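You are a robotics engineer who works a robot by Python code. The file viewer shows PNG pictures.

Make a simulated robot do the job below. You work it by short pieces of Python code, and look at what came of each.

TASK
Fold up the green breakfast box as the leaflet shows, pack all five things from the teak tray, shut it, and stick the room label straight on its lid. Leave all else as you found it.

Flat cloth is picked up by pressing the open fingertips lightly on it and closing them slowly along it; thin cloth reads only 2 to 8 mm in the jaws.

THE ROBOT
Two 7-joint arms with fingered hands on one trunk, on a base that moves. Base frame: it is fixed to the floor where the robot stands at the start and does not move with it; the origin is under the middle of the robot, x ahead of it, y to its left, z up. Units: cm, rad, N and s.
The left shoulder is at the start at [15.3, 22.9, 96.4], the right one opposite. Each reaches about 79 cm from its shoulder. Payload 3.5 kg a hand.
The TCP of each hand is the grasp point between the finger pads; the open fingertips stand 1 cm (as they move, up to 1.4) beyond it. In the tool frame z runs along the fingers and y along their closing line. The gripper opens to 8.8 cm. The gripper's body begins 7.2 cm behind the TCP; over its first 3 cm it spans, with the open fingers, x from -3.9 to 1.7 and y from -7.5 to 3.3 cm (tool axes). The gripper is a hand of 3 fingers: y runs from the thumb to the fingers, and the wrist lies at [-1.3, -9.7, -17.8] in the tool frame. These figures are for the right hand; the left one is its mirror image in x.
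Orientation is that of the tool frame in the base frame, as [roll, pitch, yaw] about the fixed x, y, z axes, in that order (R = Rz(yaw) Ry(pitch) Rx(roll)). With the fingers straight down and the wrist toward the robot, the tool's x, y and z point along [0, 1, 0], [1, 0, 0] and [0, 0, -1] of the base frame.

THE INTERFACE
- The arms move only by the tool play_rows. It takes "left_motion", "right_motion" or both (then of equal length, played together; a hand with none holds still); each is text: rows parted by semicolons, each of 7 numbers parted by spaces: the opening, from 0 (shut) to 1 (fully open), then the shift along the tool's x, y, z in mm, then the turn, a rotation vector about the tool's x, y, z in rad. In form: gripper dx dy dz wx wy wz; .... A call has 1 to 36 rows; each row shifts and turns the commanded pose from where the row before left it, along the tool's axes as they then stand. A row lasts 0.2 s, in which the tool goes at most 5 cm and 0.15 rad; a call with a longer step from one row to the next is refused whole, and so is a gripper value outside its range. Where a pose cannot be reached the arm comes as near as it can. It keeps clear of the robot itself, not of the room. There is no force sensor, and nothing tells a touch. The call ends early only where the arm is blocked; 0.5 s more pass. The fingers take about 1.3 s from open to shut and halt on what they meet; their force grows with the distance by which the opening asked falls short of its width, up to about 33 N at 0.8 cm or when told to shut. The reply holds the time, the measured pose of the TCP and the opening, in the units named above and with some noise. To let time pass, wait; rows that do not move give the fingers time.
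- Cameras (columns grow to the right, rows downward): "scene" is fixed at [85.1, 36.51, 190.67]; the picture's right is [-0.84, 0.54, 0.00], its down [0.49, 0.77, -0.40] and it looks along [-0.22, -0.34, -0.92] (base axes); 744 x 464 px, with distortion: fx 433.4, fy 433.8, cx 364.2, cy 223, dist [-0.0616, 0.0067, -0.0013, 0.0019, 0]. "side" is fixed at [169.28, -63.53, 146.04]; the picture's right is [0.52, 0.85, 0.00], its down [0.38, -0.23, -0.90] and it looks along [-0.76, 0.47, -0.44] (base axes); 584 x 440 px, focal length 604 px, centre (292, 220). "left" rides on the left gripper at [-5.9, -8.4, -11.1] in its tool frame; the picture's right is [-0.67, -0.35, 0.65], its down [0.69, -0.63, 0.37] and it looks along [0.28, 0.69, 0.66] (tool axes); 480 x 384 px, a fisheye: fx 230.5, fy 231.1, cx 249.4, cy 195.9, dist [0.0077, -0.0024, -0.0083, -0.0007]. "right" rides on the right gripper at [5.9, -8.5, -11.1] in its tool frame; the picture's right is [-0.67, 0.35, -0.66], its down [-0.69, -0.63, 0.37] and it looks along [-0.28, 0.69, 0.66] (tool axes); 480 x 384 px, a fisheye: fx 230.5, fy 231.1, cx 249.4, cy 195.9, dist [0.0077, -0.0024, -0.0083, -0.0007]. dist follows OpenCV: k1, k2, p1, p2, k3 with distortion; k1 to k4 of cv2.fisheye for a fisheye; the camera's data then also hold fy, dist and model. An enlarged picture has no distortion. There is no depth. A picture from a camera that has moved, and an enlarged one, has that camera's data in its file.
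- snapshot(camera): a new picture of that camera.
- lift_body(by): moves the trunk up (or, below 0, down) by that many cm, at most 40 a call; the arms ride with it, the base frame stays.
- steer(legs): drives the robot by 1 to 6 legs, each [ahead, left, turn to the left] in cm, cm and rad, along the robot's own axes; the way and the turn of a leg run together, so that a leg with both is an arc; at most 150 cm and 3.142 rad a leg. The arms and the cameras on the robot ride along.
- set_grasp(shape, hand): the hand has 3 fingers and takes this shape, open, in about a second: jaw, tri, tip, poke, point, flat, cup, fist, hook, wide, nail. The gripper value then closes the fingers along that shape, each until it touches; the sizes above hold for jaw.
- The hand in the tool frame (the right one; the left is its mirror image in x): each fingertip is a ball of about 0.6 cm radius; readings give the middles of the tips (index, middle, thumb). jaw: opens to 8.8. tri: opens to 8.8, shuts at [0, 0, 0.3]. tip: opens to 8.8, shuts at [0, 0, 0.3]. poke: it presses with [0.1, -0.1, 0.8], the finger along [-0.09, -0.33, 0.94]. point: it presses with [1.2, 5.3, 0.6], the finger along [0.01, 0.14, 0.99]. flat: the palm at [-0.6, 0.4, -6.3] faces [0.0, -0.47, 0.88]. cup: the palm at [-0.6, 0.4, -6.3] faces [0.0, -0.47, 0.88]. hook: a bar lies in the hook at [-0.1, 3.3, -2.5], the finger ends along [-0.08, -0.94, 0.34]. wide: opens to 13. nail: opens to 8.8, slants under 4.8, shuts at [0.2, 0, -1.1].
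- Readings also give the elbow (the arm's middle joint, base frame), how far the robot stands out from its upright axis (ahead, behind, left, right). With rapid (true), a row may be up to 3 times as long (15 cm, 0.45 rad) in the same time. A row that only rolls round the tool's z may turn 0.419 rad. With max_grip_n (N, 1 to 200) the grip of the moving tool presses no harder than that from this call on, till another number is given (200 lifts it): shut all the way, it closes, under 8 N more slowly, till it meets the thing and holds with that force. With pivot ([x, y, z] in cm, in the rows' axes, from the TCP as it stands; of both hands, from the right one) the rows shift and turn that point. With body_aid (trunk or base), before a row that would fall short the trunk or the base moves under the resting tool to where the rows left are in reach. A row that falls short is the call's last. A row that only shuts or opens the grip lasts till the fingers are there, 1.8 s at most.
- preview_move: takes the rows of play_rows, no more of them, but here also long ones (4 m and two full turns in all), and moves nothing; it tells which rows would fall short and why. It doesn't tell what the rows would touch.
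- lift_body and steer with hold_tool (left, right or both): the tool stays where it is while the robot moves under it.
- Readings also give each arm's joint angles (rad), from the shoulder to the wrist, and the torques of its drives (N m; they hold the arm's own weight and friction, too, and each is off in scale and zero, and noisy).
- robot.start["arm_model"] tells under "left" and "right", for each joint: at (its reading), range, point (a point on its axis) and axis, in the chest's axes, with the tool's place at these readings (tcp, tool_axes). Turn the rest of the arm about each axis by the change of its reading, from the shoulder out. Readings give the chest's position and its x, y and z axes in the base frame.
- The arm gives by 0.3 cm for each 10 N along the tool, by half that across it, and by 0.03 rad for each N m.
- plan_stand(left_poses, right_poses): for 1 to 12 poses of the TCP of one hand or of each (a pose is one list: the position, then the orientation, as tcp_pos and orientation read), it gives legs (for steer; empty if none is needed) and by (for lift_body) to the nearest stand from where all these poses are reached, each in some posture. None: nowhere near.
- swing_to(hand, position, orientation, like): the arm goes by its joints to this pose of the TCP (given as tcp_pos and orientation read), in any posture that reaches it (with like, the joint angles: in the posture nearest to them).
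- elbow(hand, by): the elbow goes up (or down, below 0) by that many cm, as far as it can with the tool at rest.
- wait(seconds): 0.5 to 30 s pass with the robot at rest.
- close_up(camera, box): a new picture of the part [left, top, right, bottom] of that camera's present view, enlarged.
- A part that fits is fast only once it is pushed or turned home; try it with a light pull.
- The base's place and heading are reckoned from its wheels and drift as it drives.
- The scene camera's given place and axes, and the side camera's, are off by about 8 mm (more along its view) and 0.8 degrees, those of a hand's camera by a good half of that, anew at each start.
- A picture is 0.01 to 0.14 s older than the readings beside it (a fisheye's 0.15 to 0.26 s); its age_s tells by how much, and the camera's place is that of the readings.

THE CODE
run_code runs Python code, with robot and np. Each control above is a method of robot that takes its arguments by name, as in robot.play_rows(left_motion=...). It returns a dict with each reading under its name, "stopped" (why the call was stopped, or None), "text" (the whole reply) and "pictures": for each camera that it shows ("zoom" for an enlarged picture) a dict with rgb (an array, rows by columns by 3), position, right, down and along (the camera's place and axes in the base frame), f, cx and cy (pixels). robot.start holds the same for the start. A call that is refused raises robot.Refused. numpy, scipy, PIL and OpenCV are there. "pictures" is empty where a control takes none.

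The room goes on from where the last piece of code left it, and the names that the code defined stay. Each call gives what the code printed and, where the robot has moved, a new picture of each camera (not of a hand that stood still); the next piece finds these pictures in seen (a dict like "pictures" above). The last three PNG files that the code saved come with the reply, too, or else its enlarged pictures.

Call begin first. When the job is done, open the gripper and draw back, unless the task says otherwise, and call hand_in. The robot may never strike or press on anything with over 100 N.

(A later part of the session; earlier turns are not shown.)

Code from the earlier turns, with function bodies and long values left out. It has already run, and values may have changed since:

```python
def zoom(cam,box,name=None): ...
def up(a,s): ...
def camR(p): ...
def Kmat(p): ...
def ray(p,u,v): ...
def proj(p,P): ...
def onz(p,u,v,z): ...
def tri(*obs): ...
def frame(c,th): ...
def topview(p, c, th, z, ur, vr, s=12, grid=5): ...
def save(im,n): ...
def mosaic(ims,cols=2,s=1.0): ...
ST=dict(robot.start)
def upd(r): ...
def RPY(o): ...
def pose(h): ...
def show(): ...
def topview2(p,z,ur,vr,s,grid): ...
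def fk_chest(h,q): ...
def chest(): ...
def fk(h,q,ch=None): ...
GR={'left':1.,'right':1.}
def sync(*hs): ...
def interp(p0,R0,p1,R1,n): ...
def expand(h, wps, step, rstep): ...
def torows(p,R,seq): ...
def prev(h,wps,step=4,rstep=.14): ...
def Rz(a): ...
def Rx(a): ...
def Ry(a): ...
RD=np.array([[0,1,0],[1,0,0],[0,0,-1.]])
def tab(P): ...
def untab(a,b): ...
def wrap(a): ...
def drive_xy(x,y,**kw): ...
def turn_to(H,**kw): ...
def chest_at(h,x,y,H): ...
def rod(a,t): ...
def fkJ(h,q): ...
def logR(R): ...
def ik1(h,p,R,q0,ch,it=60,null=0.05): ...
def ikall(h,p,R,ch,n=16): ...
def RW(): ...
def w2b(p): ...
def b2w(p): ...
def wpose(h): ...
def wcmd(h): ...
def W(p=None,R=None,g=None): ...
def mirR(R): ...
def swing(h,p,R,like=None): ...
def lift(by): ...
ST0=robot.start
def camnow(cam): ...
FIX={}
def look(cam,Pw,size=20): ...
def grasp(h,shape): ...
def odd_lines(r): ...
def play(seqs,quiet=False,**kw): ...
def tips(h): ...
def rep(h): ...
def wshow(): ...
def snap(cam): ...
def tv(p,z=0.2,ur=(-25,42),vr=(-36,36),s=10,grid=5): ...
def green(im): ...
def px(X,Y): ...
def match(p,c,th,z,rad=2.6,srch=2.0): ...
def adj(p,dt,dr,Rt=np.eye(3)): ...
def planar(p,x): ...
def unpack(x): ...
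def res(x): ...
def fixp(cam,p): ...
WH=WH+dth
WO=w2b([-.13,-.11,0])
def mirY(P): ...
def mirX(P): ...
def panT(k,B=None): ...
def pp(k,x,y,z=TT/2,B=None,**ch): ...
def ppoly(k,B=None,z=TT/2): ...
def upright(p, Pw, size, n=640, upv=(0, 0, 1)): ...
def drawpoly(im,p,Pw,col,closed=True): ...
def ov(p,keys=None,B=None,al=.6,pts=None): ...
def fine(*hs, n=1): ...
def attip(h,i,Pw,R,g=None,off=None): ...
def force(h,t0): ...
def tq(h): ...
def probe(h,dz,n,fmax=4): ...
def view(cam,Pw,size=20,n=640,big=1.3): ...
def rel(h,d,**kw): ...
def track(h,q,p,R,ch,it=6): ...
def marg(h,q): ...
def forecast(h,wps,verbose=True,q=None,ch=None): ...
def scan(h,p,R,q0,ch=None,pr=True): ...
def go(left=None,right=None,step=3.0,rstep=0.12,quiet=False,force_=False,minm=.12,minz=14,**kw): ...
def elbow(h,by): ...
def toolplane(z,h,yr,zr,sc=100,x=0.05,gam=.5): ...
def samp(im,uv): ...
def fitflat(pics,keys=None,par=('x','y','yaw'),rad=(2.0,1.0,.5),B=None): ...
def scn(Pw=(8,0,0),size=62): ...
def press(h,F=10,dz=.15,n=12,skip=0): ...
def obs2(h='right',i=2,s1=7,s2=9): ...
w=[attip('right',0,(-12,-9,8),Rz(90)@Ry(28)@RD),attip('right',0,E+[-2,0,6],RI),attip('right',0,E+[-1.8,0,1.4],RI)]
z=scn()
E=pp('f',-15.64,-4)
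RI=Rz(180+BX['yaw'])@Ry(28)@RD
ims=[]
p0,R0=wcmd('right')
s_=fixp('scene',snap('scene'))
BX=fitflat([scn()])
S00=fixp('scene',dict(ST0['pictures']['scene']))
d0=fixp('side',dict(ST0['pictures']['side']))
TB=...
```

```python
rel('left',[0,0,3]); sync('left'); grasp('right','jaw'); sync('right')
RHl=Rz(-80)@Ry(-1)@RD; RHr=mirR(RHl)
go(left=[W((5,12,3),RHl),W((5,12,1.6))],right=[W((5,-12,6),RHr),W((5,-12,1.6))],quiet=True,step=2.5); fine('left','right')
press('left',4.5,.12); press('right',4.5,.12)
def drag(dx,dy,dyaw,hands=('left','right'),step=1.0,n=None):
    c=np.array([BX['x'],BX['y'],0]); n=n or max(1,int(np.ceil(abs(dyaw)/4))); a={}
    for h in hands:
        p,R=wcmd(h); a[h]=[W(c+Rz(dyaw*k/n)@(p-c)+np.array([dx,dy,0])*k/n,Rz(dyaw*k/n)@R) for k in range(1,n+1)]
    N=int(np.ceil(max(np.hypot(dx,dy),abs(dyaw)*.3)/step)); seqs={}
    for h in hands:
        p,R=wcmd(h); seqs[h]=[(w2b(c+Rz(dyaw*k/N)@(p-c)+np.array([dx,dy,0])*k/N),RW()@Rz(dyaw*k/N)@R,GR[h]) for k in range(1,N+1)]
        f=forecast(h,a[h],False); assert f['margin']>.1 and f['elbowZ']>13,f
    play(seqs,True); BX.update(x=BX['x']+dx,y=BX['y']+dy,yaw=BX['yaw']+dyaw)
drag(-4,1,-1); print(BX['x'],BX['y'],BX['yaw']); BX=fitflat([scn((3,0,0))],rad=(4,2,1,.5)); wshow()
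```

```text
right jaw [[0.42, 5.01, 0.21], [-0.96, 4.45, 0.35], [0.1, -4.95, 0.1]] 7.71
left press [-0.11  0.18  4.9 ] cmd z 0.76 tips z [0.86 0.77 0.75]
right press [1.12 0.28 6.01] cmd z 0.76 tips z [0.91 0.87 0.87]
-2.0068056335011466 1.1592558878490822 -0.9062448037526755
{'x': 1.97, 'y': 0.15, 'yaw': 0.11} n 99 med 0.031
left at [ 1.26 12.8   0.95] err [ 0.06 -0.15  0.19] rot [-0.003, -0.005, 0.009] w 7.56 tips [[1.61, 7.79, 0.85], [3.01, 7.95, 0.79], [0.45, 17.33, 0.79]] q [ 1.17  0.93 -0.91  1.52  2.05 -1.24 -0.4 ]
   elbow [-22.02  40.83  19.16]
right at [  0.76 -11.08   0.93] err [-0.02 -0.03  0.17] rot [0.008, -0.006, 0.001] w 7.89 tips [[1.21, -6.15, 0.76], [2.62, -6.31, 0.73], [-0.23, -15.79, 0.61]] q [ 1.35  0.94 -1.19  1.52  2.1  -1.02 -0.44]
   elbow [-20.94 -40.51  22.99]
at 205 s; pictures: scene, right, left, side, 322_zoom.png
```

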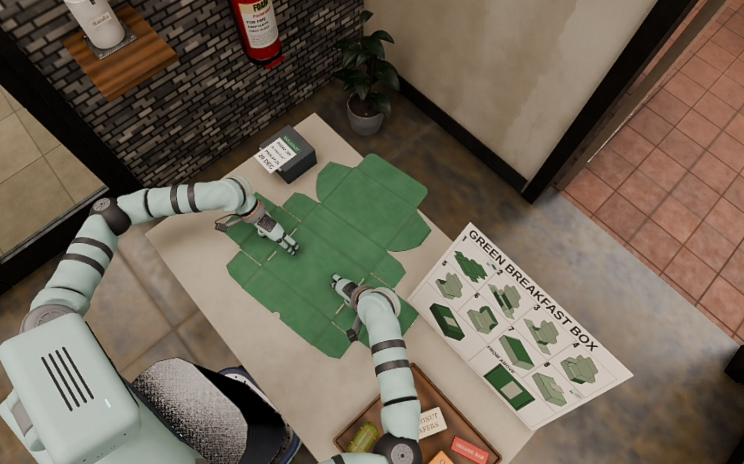

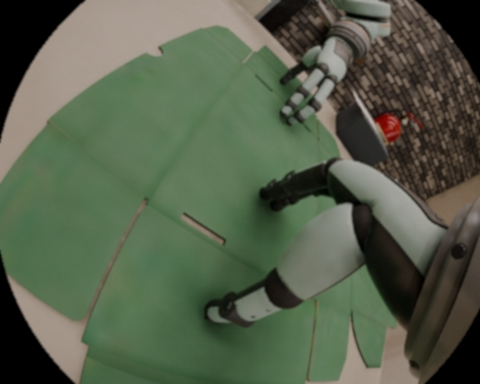

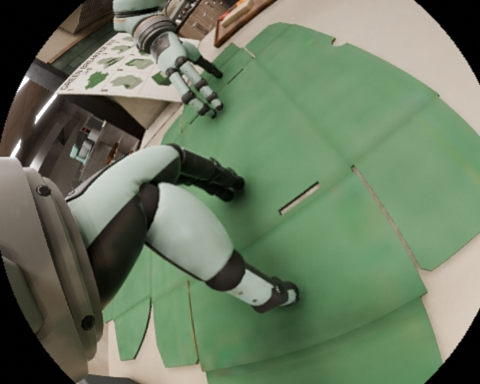

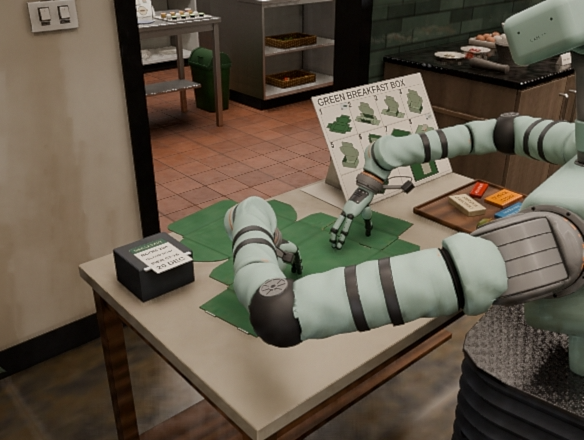

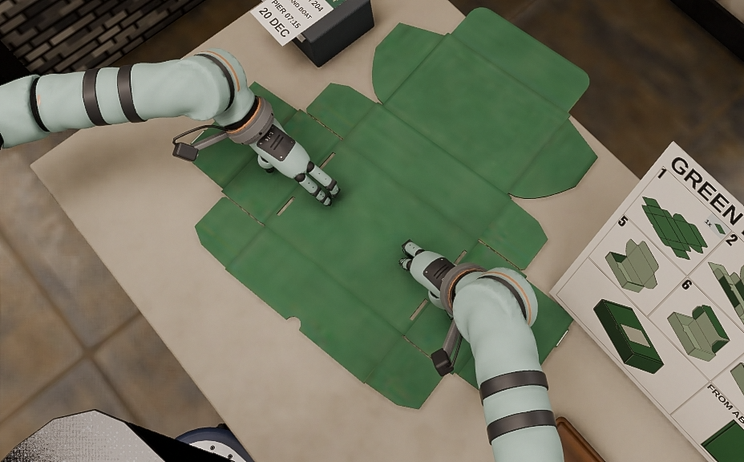

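```python
go(left=W(wcmd('left')[0]+[0,0,7]),right=W(wcmd('right')[0]+[0,0,3]),quiet=True); sync()
go(right=[W((2,-1,4),RHr,1),W((2,-1,1.6))],left=W((2,24,9),Rz(-15)@RD),quiet=True); fine('right'); press('right',12,.15)
grasp('left','hook'); sync('left'); rep('left')
save(mosaic([view('right',wpose('left')[0]+[0,0,3],20)['rgb'],view('left',wpose('left')[0]+[2,0,2],14)['rgb']]),'a.png')
```

```text
right press [ 0.13  0.49 13.22] cmd z 0.25 tips z [0.86 0.84 0.78]
left hook [[-0.65, 2.89, -1.3], [0.92, 3.16, -0.72], [-4.14, 4.12, -3.57]] 4.0
left at [ 2.   24.04  8.84] err [0. 0. 0.] rot [0.0, 0.0, 0.0] w 4.0 tips [[4.63, 22.67, 10.14], [5.3, 24.11, 9.55], [4.92, 18.98, 12.42]] q [ 1.25  1.34 -1.    1.93  1.46 -1.2   1.08]
at 218 s; pictures: scene, right, left, side, a.png
```

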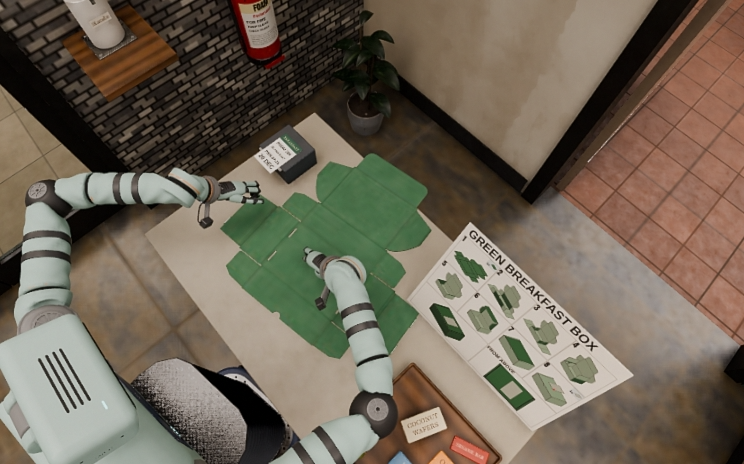

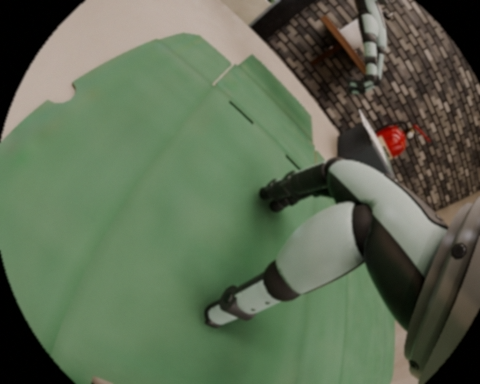

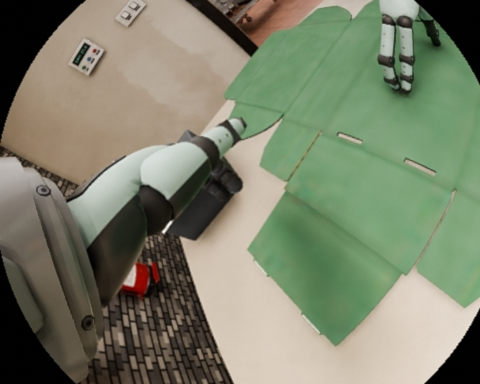

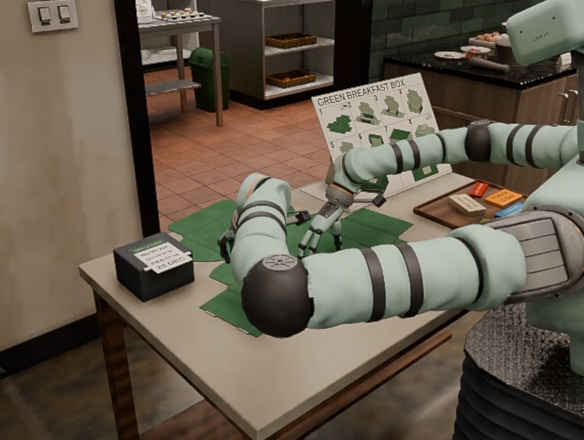

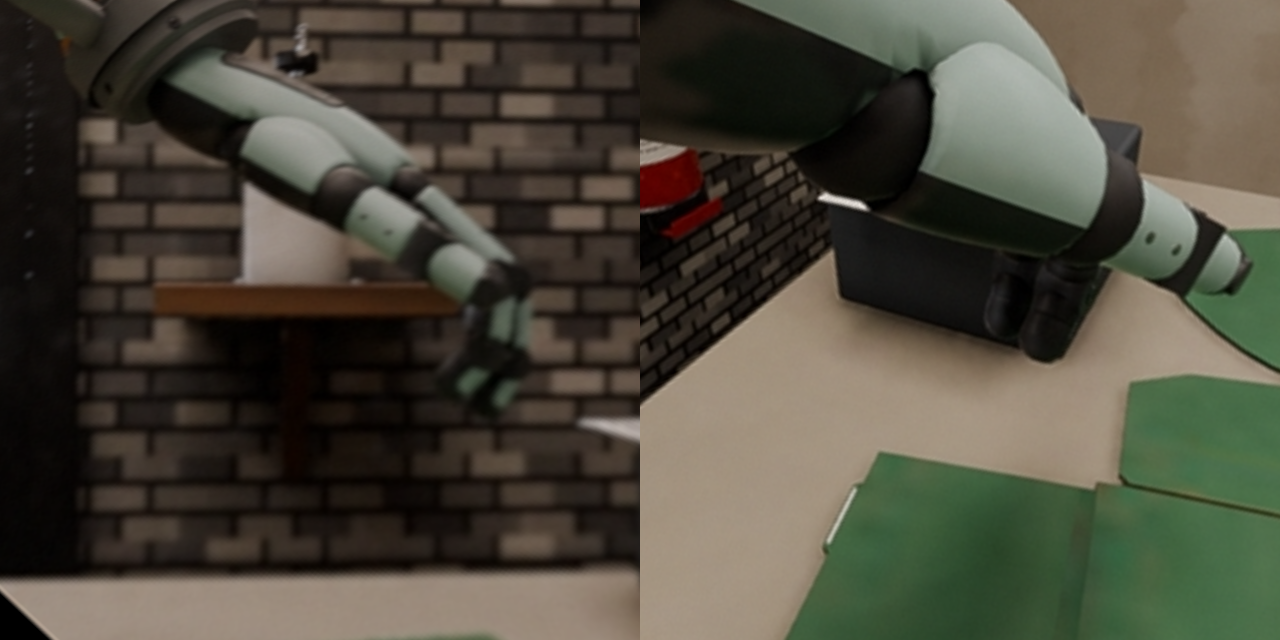

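```python
RK=Rz(-8)@Ry(-18)@RD; E=pp('iL',7.43,26.0); print(E)
w=[attip('left',1,E+[1.6,0,5],RK),attip('left',1,E+[1.6,0,1.3],RK)]; forecast('left',w)
go(left=w,quiet=True,step=2); fine('left'); press('left',2.5,.1); rep('left')
t0=tq('left'); ims=[]
for i in range(4):
    rel('left',[-.5,0,0],step=.3); obs2('left',1,6,8)
save(mosaic(ims[0::2]+ims[1::2],4,.8),'a.png')
```

```text
[ 9.35 26.16  0.1 ]
left {'margin': 0.62, 'joint': 4.0, 'row': 0.0, 'n': 5.0, 'elbowZ': 19.4, 'err': 0.17, 'sv': 9.3} end q [ 0.95  1.15 -0.94  1.75  0.66 -0.85  1.31] elbow [-28.15  46.75  19.38]
left press [-1.01  0.64  3.86] cmd z -1.46 tips z [0.87 0.48 3.26]
left at [ 8.21 25.64 -1.35] err [ 0.15 -0.    0.11] rot [0.0, -0.005, -0.005] w 3.98 tips [[10.39, 24.62, 0.87], [10.91, 26.14, 0.48], [10.38, 21.19, 3.26]] q [ 0.92  1.13 -0.92  1.74  0.63 -0.84  1.29]
tips [[9.85, 24.68, 0.97], [10.52, 26.15, 0.65], [9.84, 21.25, 3.35]] F [ 2.2  -0.1   0.49] w 4.0
tips [[9.32, 24.76, 0.85], [9.91, 26.39, 0.44], [9.3, 21.34, 3.24]] F [ 3.79 -0.15  1.49] w 4.0
tips [[8.92, 24.76, 0.99], [9.66, 26.13, 0.6], [8.91, 21.33, 3.37]] F [ 3.96 -0.93 -0.09] w 4.0
tips [[8.51, 24.73, 0.92], [9.29, 26.19, 0.57], [8.5, 21.3, 3.3]] F [ 6.55 -0.27  0.35] w 4.0
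at 233 s; pictures: scene, right, left, side, a.png
```

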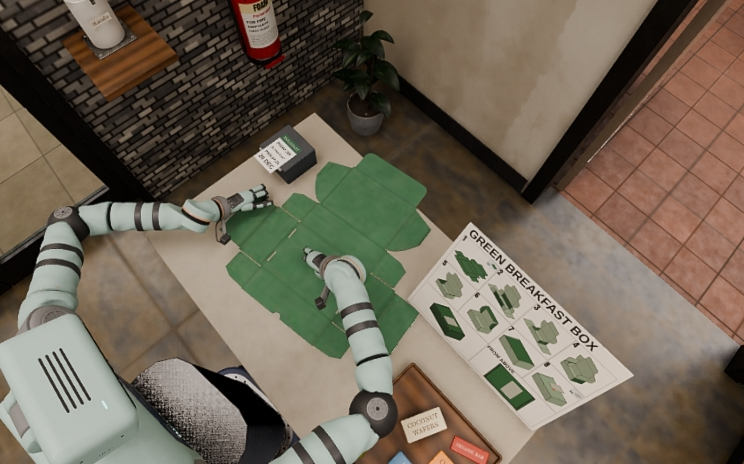

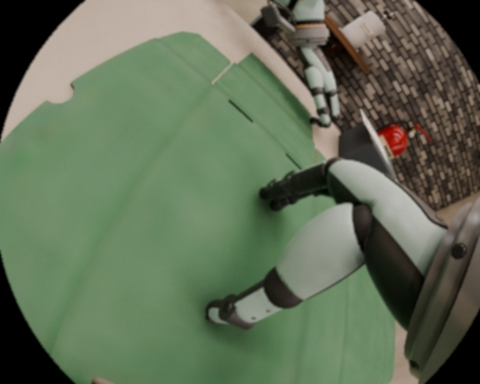

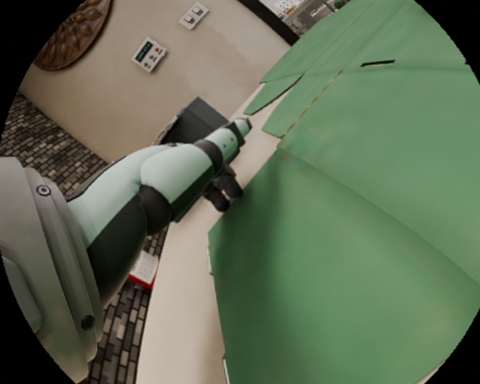

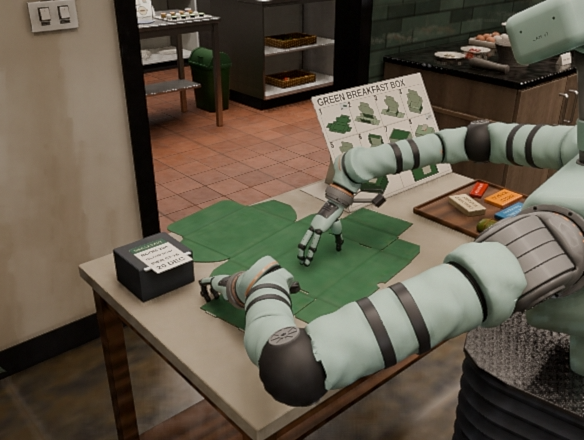

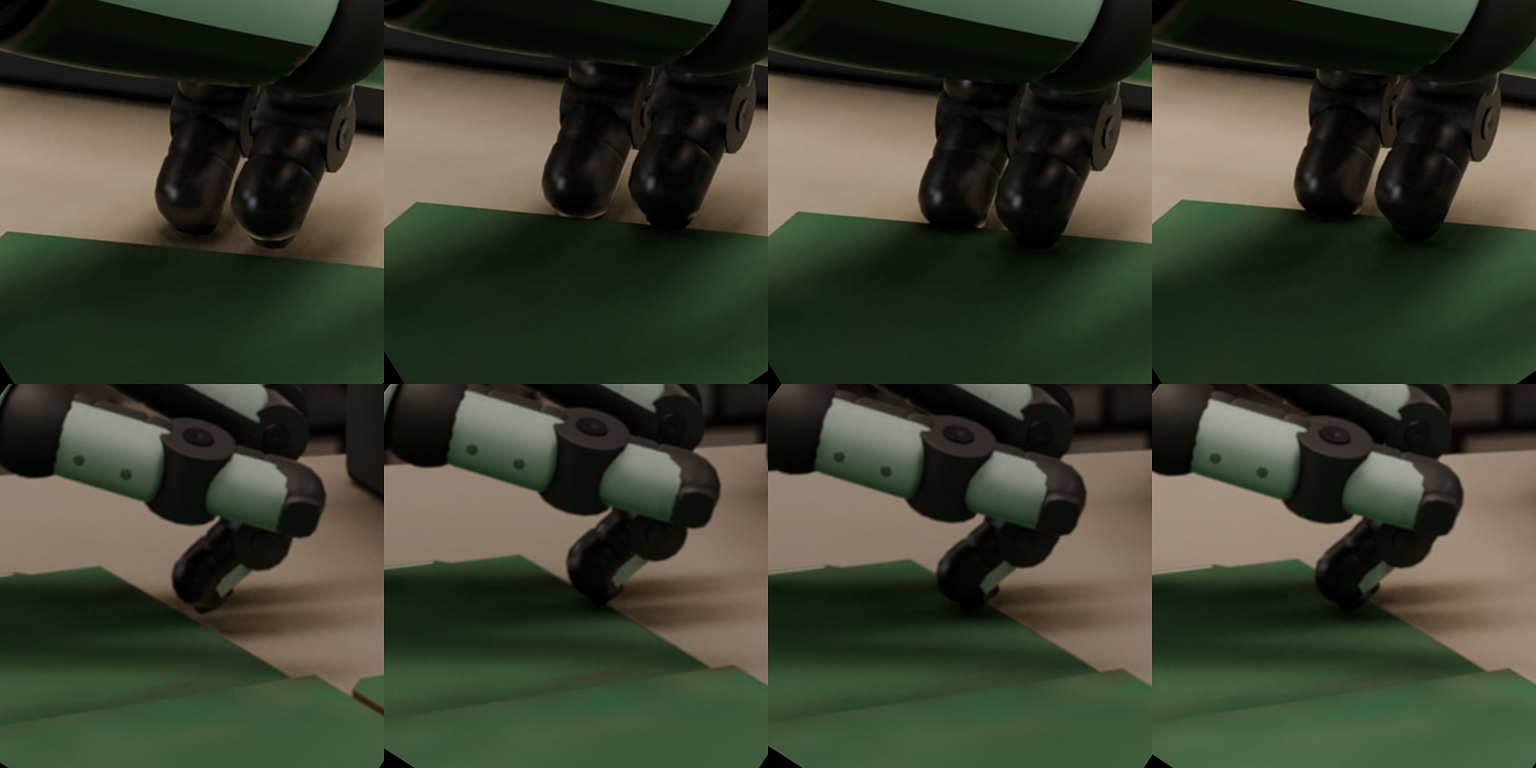

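```python
ims=[]
for i in range(3):
    rel('left',[-.05,-.1,.7],step=.3); obs2('left',1,8,10)
save(mosaic(ims[0::2]+ims[1::2],3,.8),'a.png'); BX=fitflat([scn()])
```

```text
tips [[8.32, 24.87, 1.25], [8.54, 26.46, 0.72], [8.34, 21.44, 3.64]] F [ 5.03  0.38 -4.39] w 3.95
tips [[8.2, 24.48, 2.06], [8.74, 25.9, 1.64], [8.21, 21.06, 4.45]] F [ 2.15 -0.93 -4.45] w 4.0
tips [[8.22, 24.32, 2.73], [8.77, 25.74, 2.31], [8.23, 20.9, 5.12]] F [ 0.8  -0.38 -3.62] w 4.0
{'x': 1.69, 'y': 0.14, 'yaw': 1.59} n 92 med 0.03
at 240 s; pictures: scene, left, side, a.png
```

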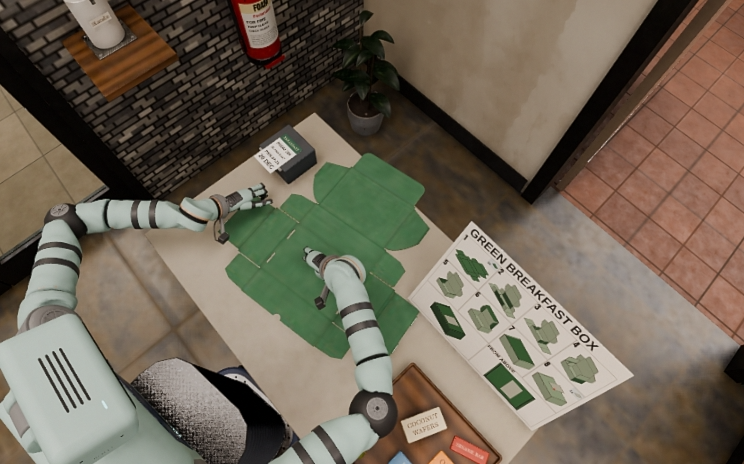

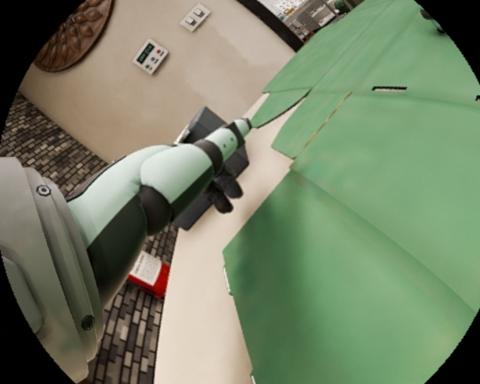

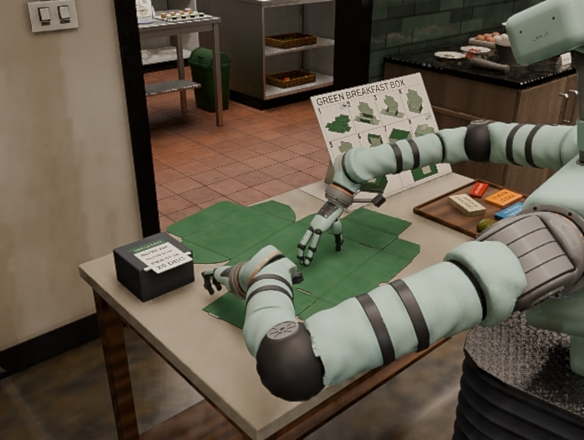

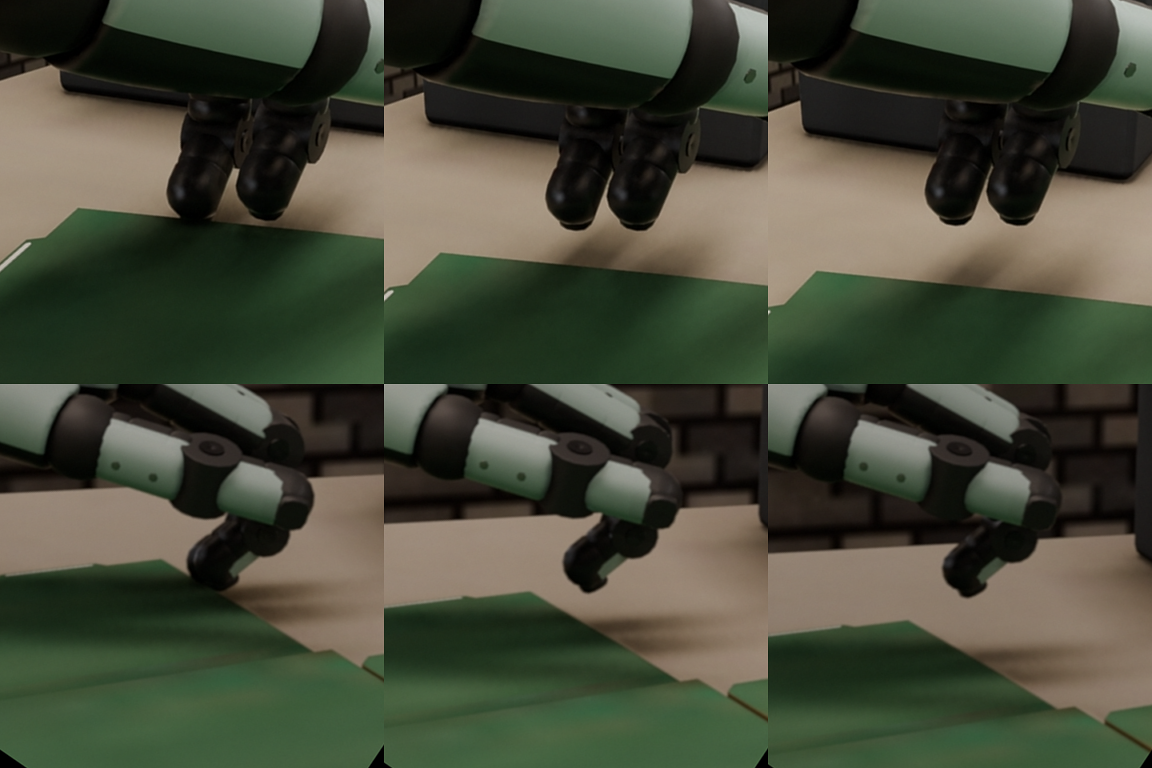

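```python
go(left=W(wcmd('left')[0]+[0,0,6]),right=W(wcmd('right')[0]+[0,0,6]),quiet=True); sync()
grasp('left','poke'); grasp('right','poke'); sync()
RP=Rz(22)@Ry(5)@RD
wl=[attip('left',0,(8,16,8),mirR(RP)),attip('left',0,pp('ebL',16.5,15.8)+[0,0,4],mirR(RP))]
wr=[attip('right',0,(8,-14,8),RP),attip('right',0,pp('ebR',16.5,-15.8)+[0,0,4],RP)]
forecast('left',wl); forecast('right',wr); print(prev('right',wr))
```

```text
left poke [[-0.12, 0.43, 0.45], [0.79, -0.33, -3.43], [-1.02, 0.07, -3.2]] 0.01
right poke [[0.08, 0.45, 0.37], [-0.82, -0.31, -3.54], [0.9, 0.01, -3.17]] 0.02
left {'margin': 0.63, 'joint': 4.0, 'row': 0.0, 'n': 8.0, 'elbowZ': 23.9, 'err': 0.17, 'sv': 6.0} end q [ 1.49  0.66 -1.04  0.84  1.62 -1.18  0.42] elbow [-16.07  31.23  23.94]
right {'margin': 0.66, 'joint': 4.0, 'row': 12.0, 'n': 13.0, 'elbowZ': 26.1, 'err': 0.0, 'sv': 4.5} end q [ 1.64  0.59 -1.37  0.7   1.87 -1.03  0.33] elbow [-15.77 -28.79  26.7 ]
every row is in reach
right fingertips at the last pose, as now bent (base frame): [[53.5, 4.3, 84.3], [53.1, 5.2, 88.2], [54.1, 3.8, 87.9]]
at 247 s; pictures: scene, right, left, side
```

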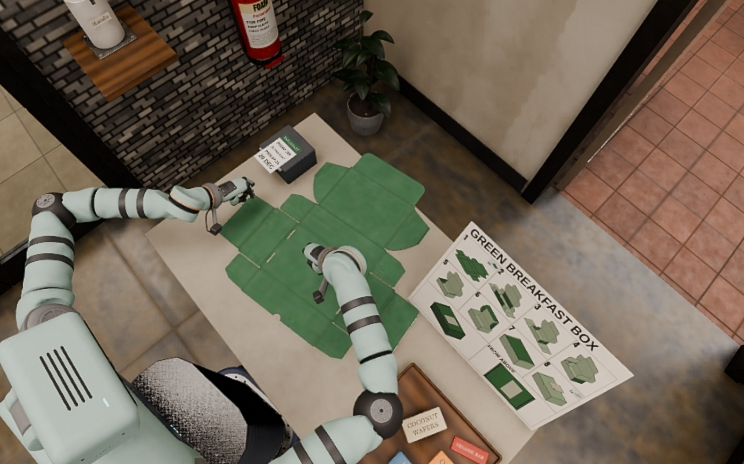

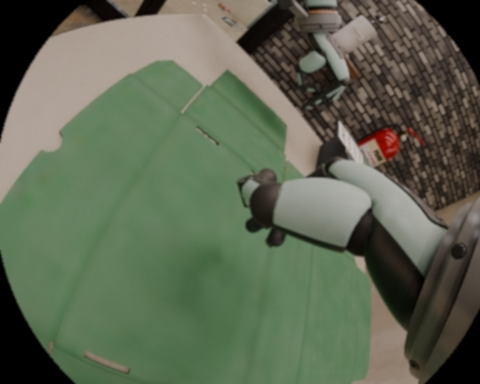

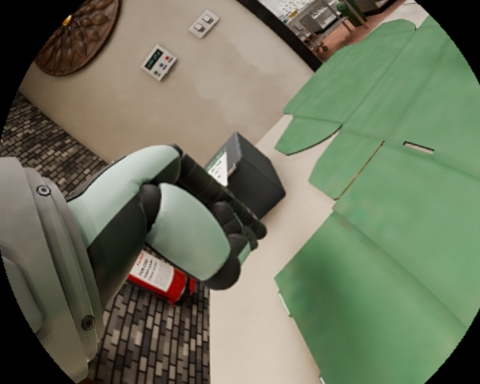

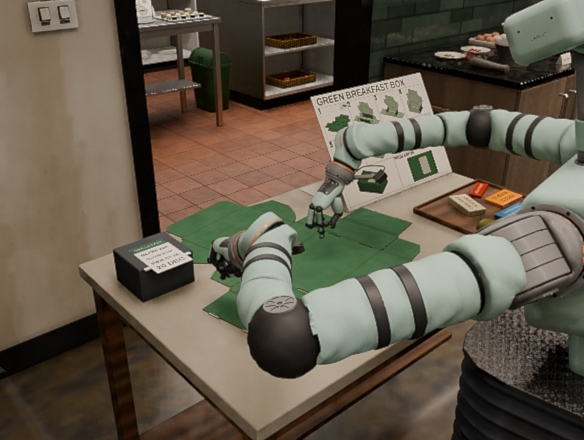

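```python
go(left=wl,right=wr,quiet=True,step=2.5); fine('left','right'); wshow()
go(left=attip('left',0,pp('ebL',16.5,15.8)+[0,0,1.0],mirR(RP)),right=attip('right',0,pp('ebR',16.5,-15.8)+[0,0,1.0],RP),quiet=True,step=1.5)
press('left',1.5,.1); press('right',1.5,.1)
BX['x']+=0.8
drag(-8,.5,-3); print(BX['x'],BX['y'],BX['yaw']); z=scn((2,0,0)); BX=fitflat([z],rad=(3,2,1,.5)); save(up(ov(z),1.3),'a.png'); wshow()
```

```text
left at [17.82 16.77  4.66] err [0.05 0.19 0.19] rot [0.002, -0.001, -0.001] w 0.01 tips [[17.79, 16.57, 4.29], [18.2, 17.48, 8.6], [17.8, 16.35, 8.02]] q [ 1.48  0.68 -1.01  0.89  1.59 -1.2   0.44]
   elbow [-16.37  31.93  24.16]
right at [ 18.29 -15.46   4.49] err [ 0.03 -0.03 -0.02] rot [0.0, -0.006, 0.001] w 0.02 tips [[18.2, -15.32, 4.14], [18.63, -16.13, 8.41], [18.1, -15.0, 7.91]] q [ 1.64  0.62 -1.36  0.76  1.83 -1.03  0.38]
   elbow [-16.28 -29.88  26.89]
left press [0.29 0.78 2.3 ] cmd z 0.67 tips z [0.4  4.71 4.13]
right press [ 1.01 -0.83  2.14] cmd z 0.75 tips z [0.42 4.69 4.19]
-5.5136194435458 0.6360784516382662 -1.4073322789491685
{'x': -5.45, 'y': 0.76, 'yaw': -1.78} n 112 med 0.032
left at [10.81 16.43  0.83] err [0.21 0.17 0.16] rot [0.001, -0.005, 0.005] w 0.01 tips [[10.7, 16.24, 0.72], [11.21, 17.12, 4.78], [10.71, 15.97, 4.13]] q [ 1.33  0.88 -1.07  1.36  1.48 -1.15  0.69]
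   elbow [-19.53  38.02  22.12]
right at [  9.8  -15.55   0.86] err [-0.08  0.11  0.11] rot [0.004, -0.003, -0.003] w 0.02 tips [[9.74, -15.41, 0.6], [10.11, -16.26, 4.78], [9.65, -15.1, 4.28]] q [ 1.64  0.89 -1.58  1.4   1.52 -0.89  0.94]
   elbow [-18.63 -37.44  28.82]
at 264 s; pictures: scene, right, left, side, a.png
```

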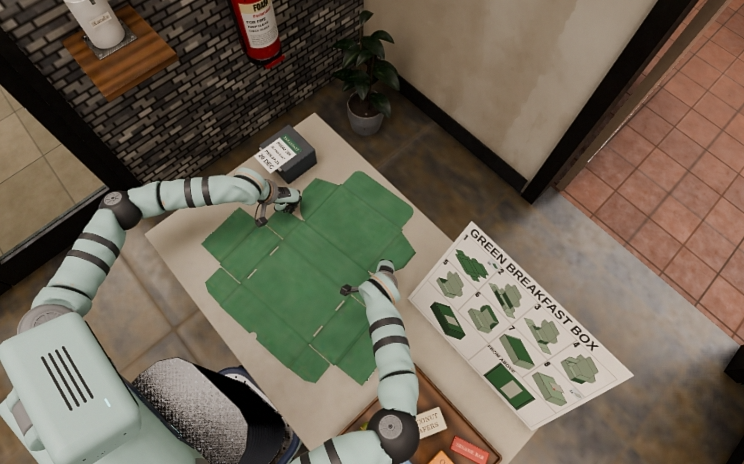

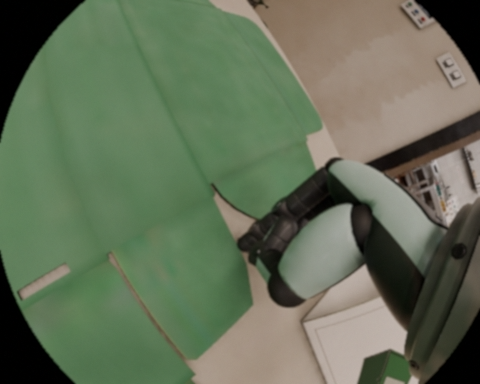

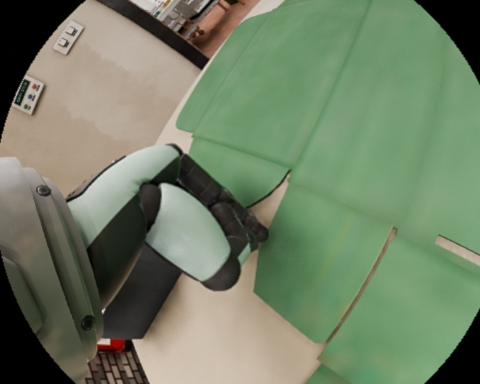

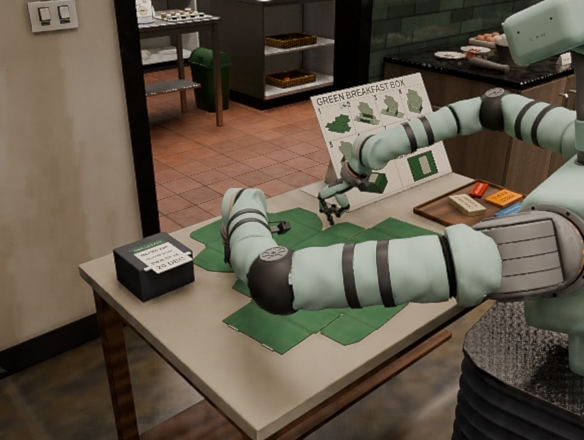

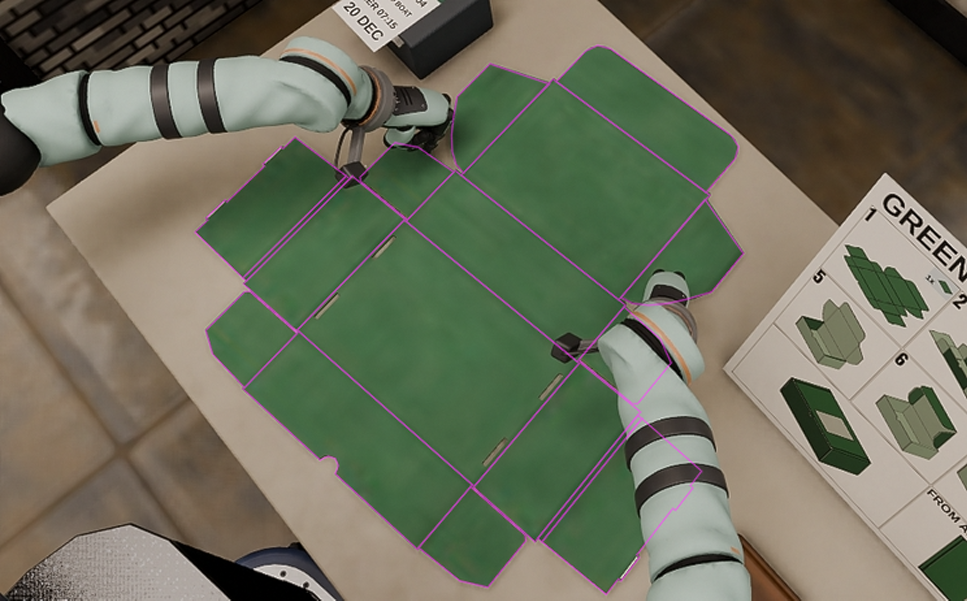

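```python
drag(-5,1.5,-7); BX=fitflat([scn((-2,0,0))],rad=(3,2,1,.5))
go(left=W(wcmd('left')[0]+[.5,0,5]),right=W(wcmd('right')[0]+[.5,0,3]),quiet=True)
a=pp('ebR',9.6,-21.0); print(a, pp('dL',28.1,18.1),pp('dL',22.5,18.1))
RP2=Rz(50)@Ry(5)@RD
go(right=[attip('right',0,a+[0,0,3],RP2),attip('right',0,a+[0,0,1],RP2)],quiet=True); fine('right'); press('right',1.5,.1)
rel('right',Rz(BX['yaw'])@np.array([0,4.9,0]),step=1); BX['y']+=4; z=scn((-2,0,0)); BX=fitflat([z],rad=(3,2,1,.5)); save(up(ov(z),1.3),'a.png')
```

```text
{'x': -10.31, 'y': 2.26, 'yaw': -9.01} n 110 med 0.028
[ -4.11 -19.99   0.1 ] [20.28 15.73  0.1 ] [14.75 16.61  0.1 ]
right press [-1.3  -1.37  1.92] cmd z 0.97 tips z [0.89 4.9  4.38]
{'x': -10.45, 'y': 2.23, 'yaw': -8.76} n 110 med 0.023
at 271 s; pictures: scene, right, left, side, a.png
```

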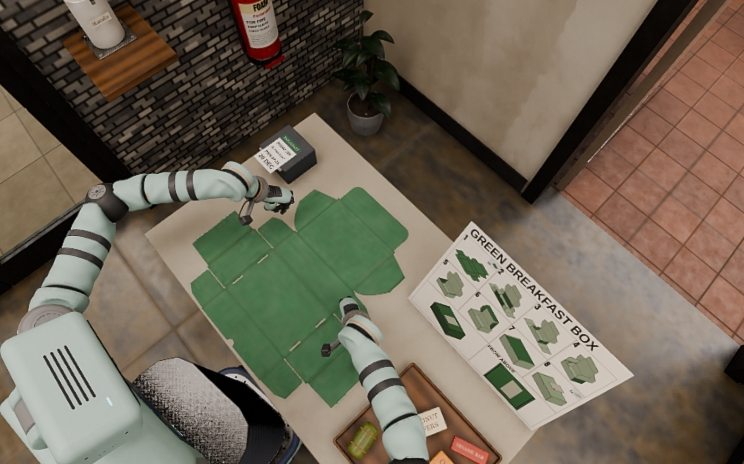

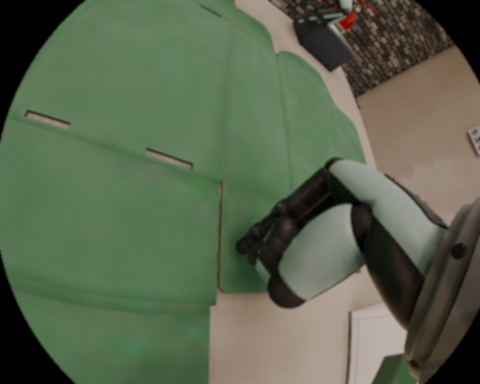

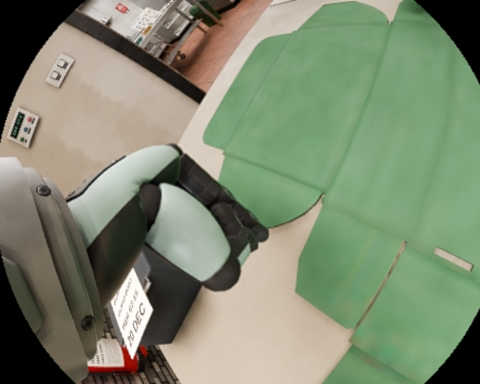

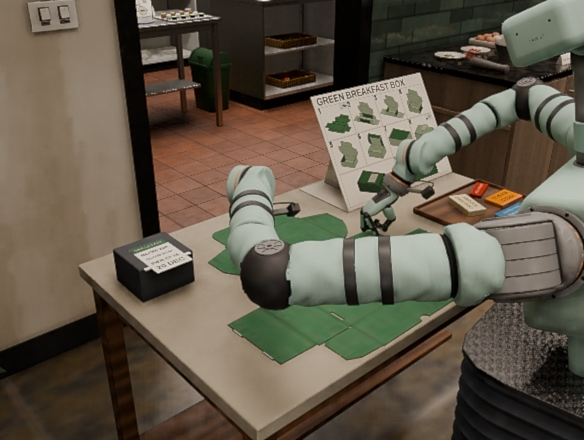

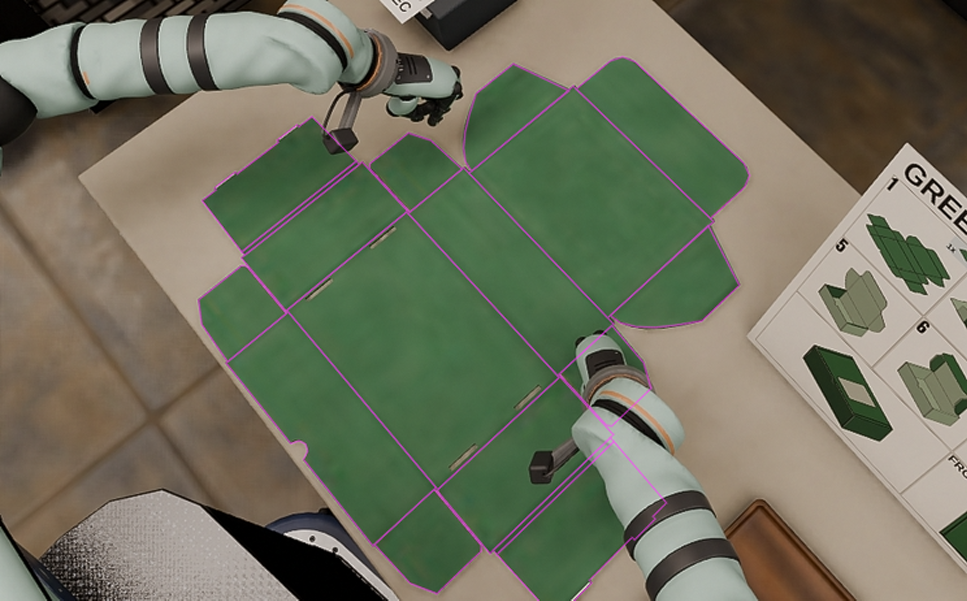

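```python
rel('right',[0,0,2]); a=pp('ebR',9.6,-21.0)
go(right=attip('right',0,a+[0,0,2],RP2),quiet=True); fine('right'); go(right=attip('right',0,[a[0],a[1],.42],RP2),step=1); 
rel('right',Rz(BX['yaw'])@np.array([0,5.2,0]),step=1); BX['y']+=4; BX['x']+=.6; z=scn((-2,0,0)); BX=fitflat([z],rad=(3,2,1,.5)); save(ov(z),'a.png')
```

```text
right at [ -4.09 -20.02   0.76] err [-0.03  0.1   0.02] rot [0.007, 0.003, 0.004] w 0.02 tips [[-4.2, -19.89, 0.44], [-3.44, -20.47, 4.68], [-4.44, -19.72, 4.18]] q [ 1.55  1.3  -1.59  1.94  1.66 -0.7   0.3 ]
{'x': -10.31, 'y': 6.08, 'yaw': -7.12} n 115 med 0.031
at 276 s; pictures: scene, right, side, a.png
```

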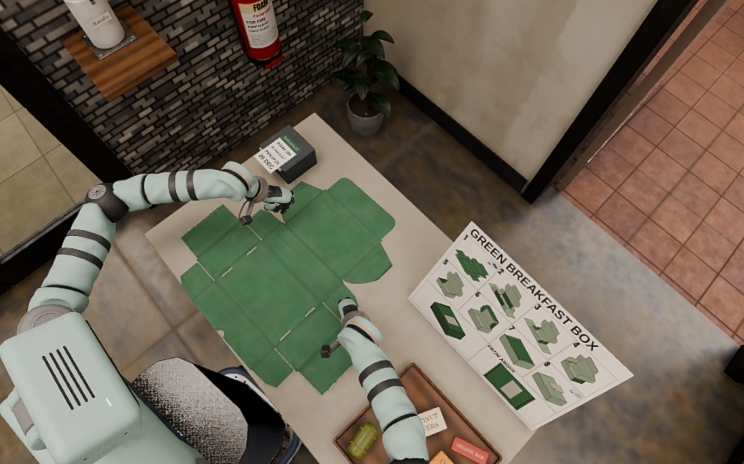

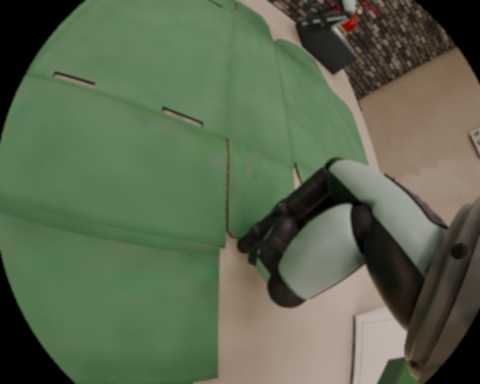

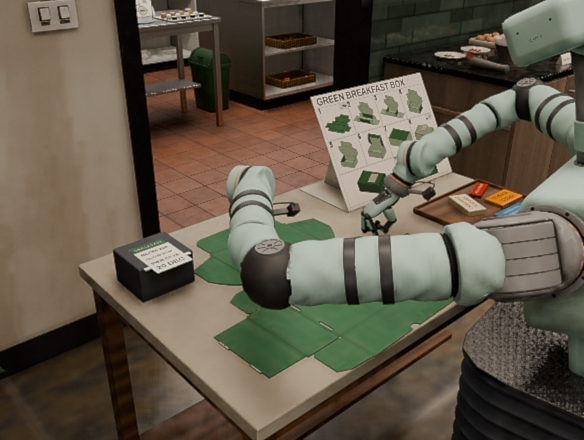

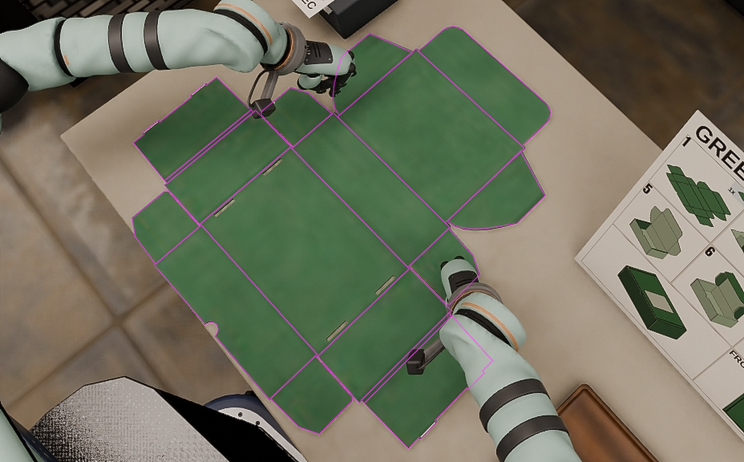

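```python
def pull_to(x,y,yaw,Yb=24.5):
    RPl=Rz(BX['yaw'])@mirR(RP); RPr=Rz(BX['yaw'])@RP
    a=pp('iL',8.8,Yb); b=pp('iR',8.8,-Yb)
    go(left=[W(wcmd('left')[0]*[1,1,0]+[0,0,5]),attip('left',0,a+[0,0,2.5],RPl)],right=[W(wcmd('right')[0]*[1,1,0]+[0,0,5]),attip('right',0,b+[0,0,2.5],RPr)],quiet=True); fine('left','right')
    go(left=attip('left',0,[a[0],a[1],.42],RPl),right=attip('right',0,[b[0],b[1],.42],RPr),step=1,quiet=True)
    d=Rz(BX['yaw'])@np.array([.75,0,0]); BX['x']+=d[0]; BX['y']+=d[1]
    drag(x-BX['x'],y-BX['y'],yaw-BX['yaw'])
    go(left=W(wcmd('left')[0]+[.6,0,5]),right=W(wcmd('right')[0]+[.6,0,5]),quiet=True)
pull_to(-15.3,6.5,-10.15)
z=scn((-6,0,0)); BX=fitflat([z],rad=(3,2,1,.5)); save(ov(z),'a.png')
```

```text
{'x': -14.76, 'y': 6.81, 'yaw': -10.21} n 109 med 0.027
at 283 s; pictures: scene, right, left, side, a.png
```

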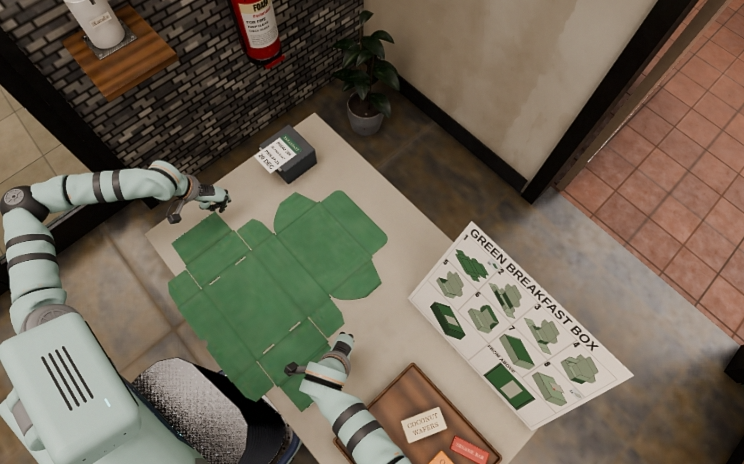

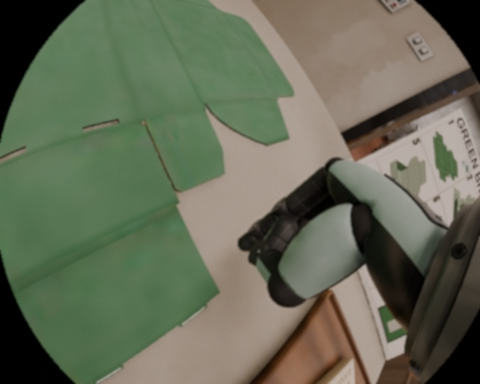

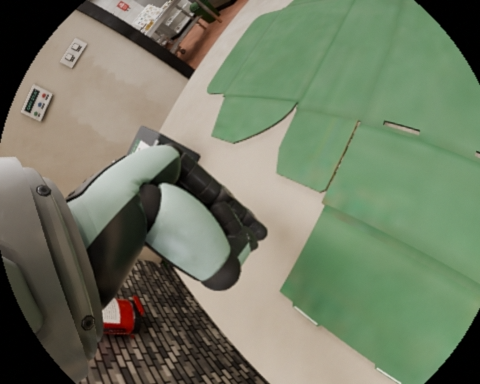

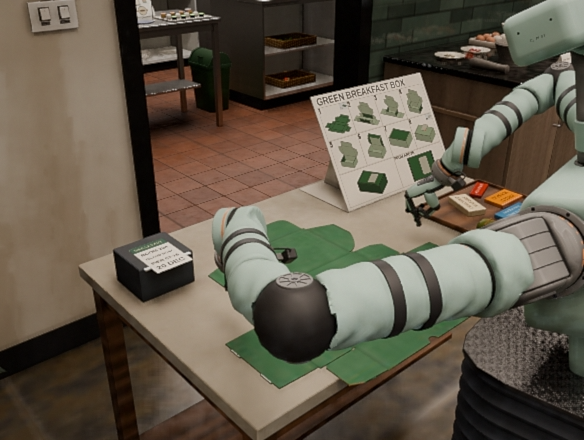

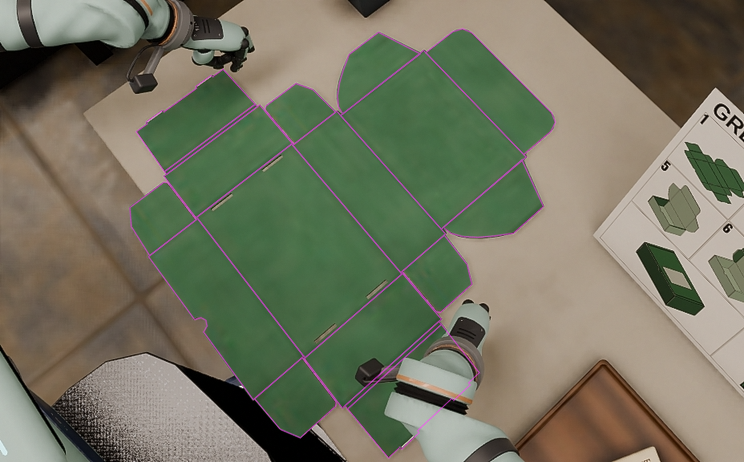

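```python
def reframe(dx,dy,dyaw):
    global WO,WH
    p=Rz(-dyaw)@np.array([BX['x']-dx,BX['y']-dy,0]); WO=w2b([dx,dy,0]); WH=WH+np.radians(dyaw); BX.update(x=p[0],y=p[1],yaw=BX['yaw']-dyaw)
o=np.array([-27.4,0,0])+Rz(-10.15)@np.array([0,9,0]); reframe(o[0],o[1],-10.15); print(BX['x'],BX['y'],BX['yaw'])
go(left=W(wcmd('left')[0]*[1,1,0]+[0,0,15]),right=W(wcmd('right')[0]*[1,1,0]+[0,0,15]),quiet=True)
X_,Y_,H_=ST['robot x, y, heading']
drive_xy(*w2b([-49.5,0,0])[:2]); turn_to(WH); print(b2w([*ST['robot x, y, heading'][:2],0]),np.degrees(wrap(ST['robot x, y, heading'][2]-WH)))
go(left=W((10,19,17),Rz(-60)@RD),right=W((10,-19,17),Rz(60)@RD),quiet=True); upd(robot.wait(seconds=.5))
def shift_world(Bs,Bh):
    # the same thing lies at Bs by the fixed cameras and at Bh by the hand cameras: move frame and fixed cameras
    global WO,WH
    dy=Bh['yaw']-Bs['yaw']; a=w2b([Bs['x'],Bs['y'],0]); b=w2b([Bh['x'],Bh['y'],0]); Rr=Rz(dy)
    for c in FIX: FIX[c]={k:(Rr@(v-a)+b if k=='position' else Rr@v) for k,v in FIX[c].items()}
    WO=Rr@(WO-a)+b; WH+=np.radians(dy); print('shift',b-a,dy)
Bs=fitflat([scn((16,0,0))]); pl,pr=fixp('left',snap('left')),fixp('right',snap('right'))
fitflat([pl]); fitflat([pr]); Bh=fitflat([pl,pr]); shift_world(Bs,Bh); BX=Bs
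```

```text
11.245816304507622 -0.07295557066973417 -0.06257961370779519
stop None at [152.32, 6.34, -2.801] [151.41 -17.83] -169.5854784161436
stop None at [151.87, 6.39, -2.953] -178.29443690213208
[-49.36  -0.19 -80.15] 0.3943521242712263
{'x': 11.23, 'y': -0.07, 'yaw': -0.09} n 115 med 0.022
{'x': 11.2, 'y': -0.46, 'yaw': -0.08} n 96 med 0.028
{'x': 11.37, 'y': -0.25, 'yaw': -0.12} n 86 med 0.036
{'x': 11.26, 'y': -0.4, 'yaw': -0.02} n 178 med 0.068
shift [-0.08  0.32  0.  ] 0.06997551091720347
at 290 s; pictures: scene, right, left, side, 433_zoom.png
```

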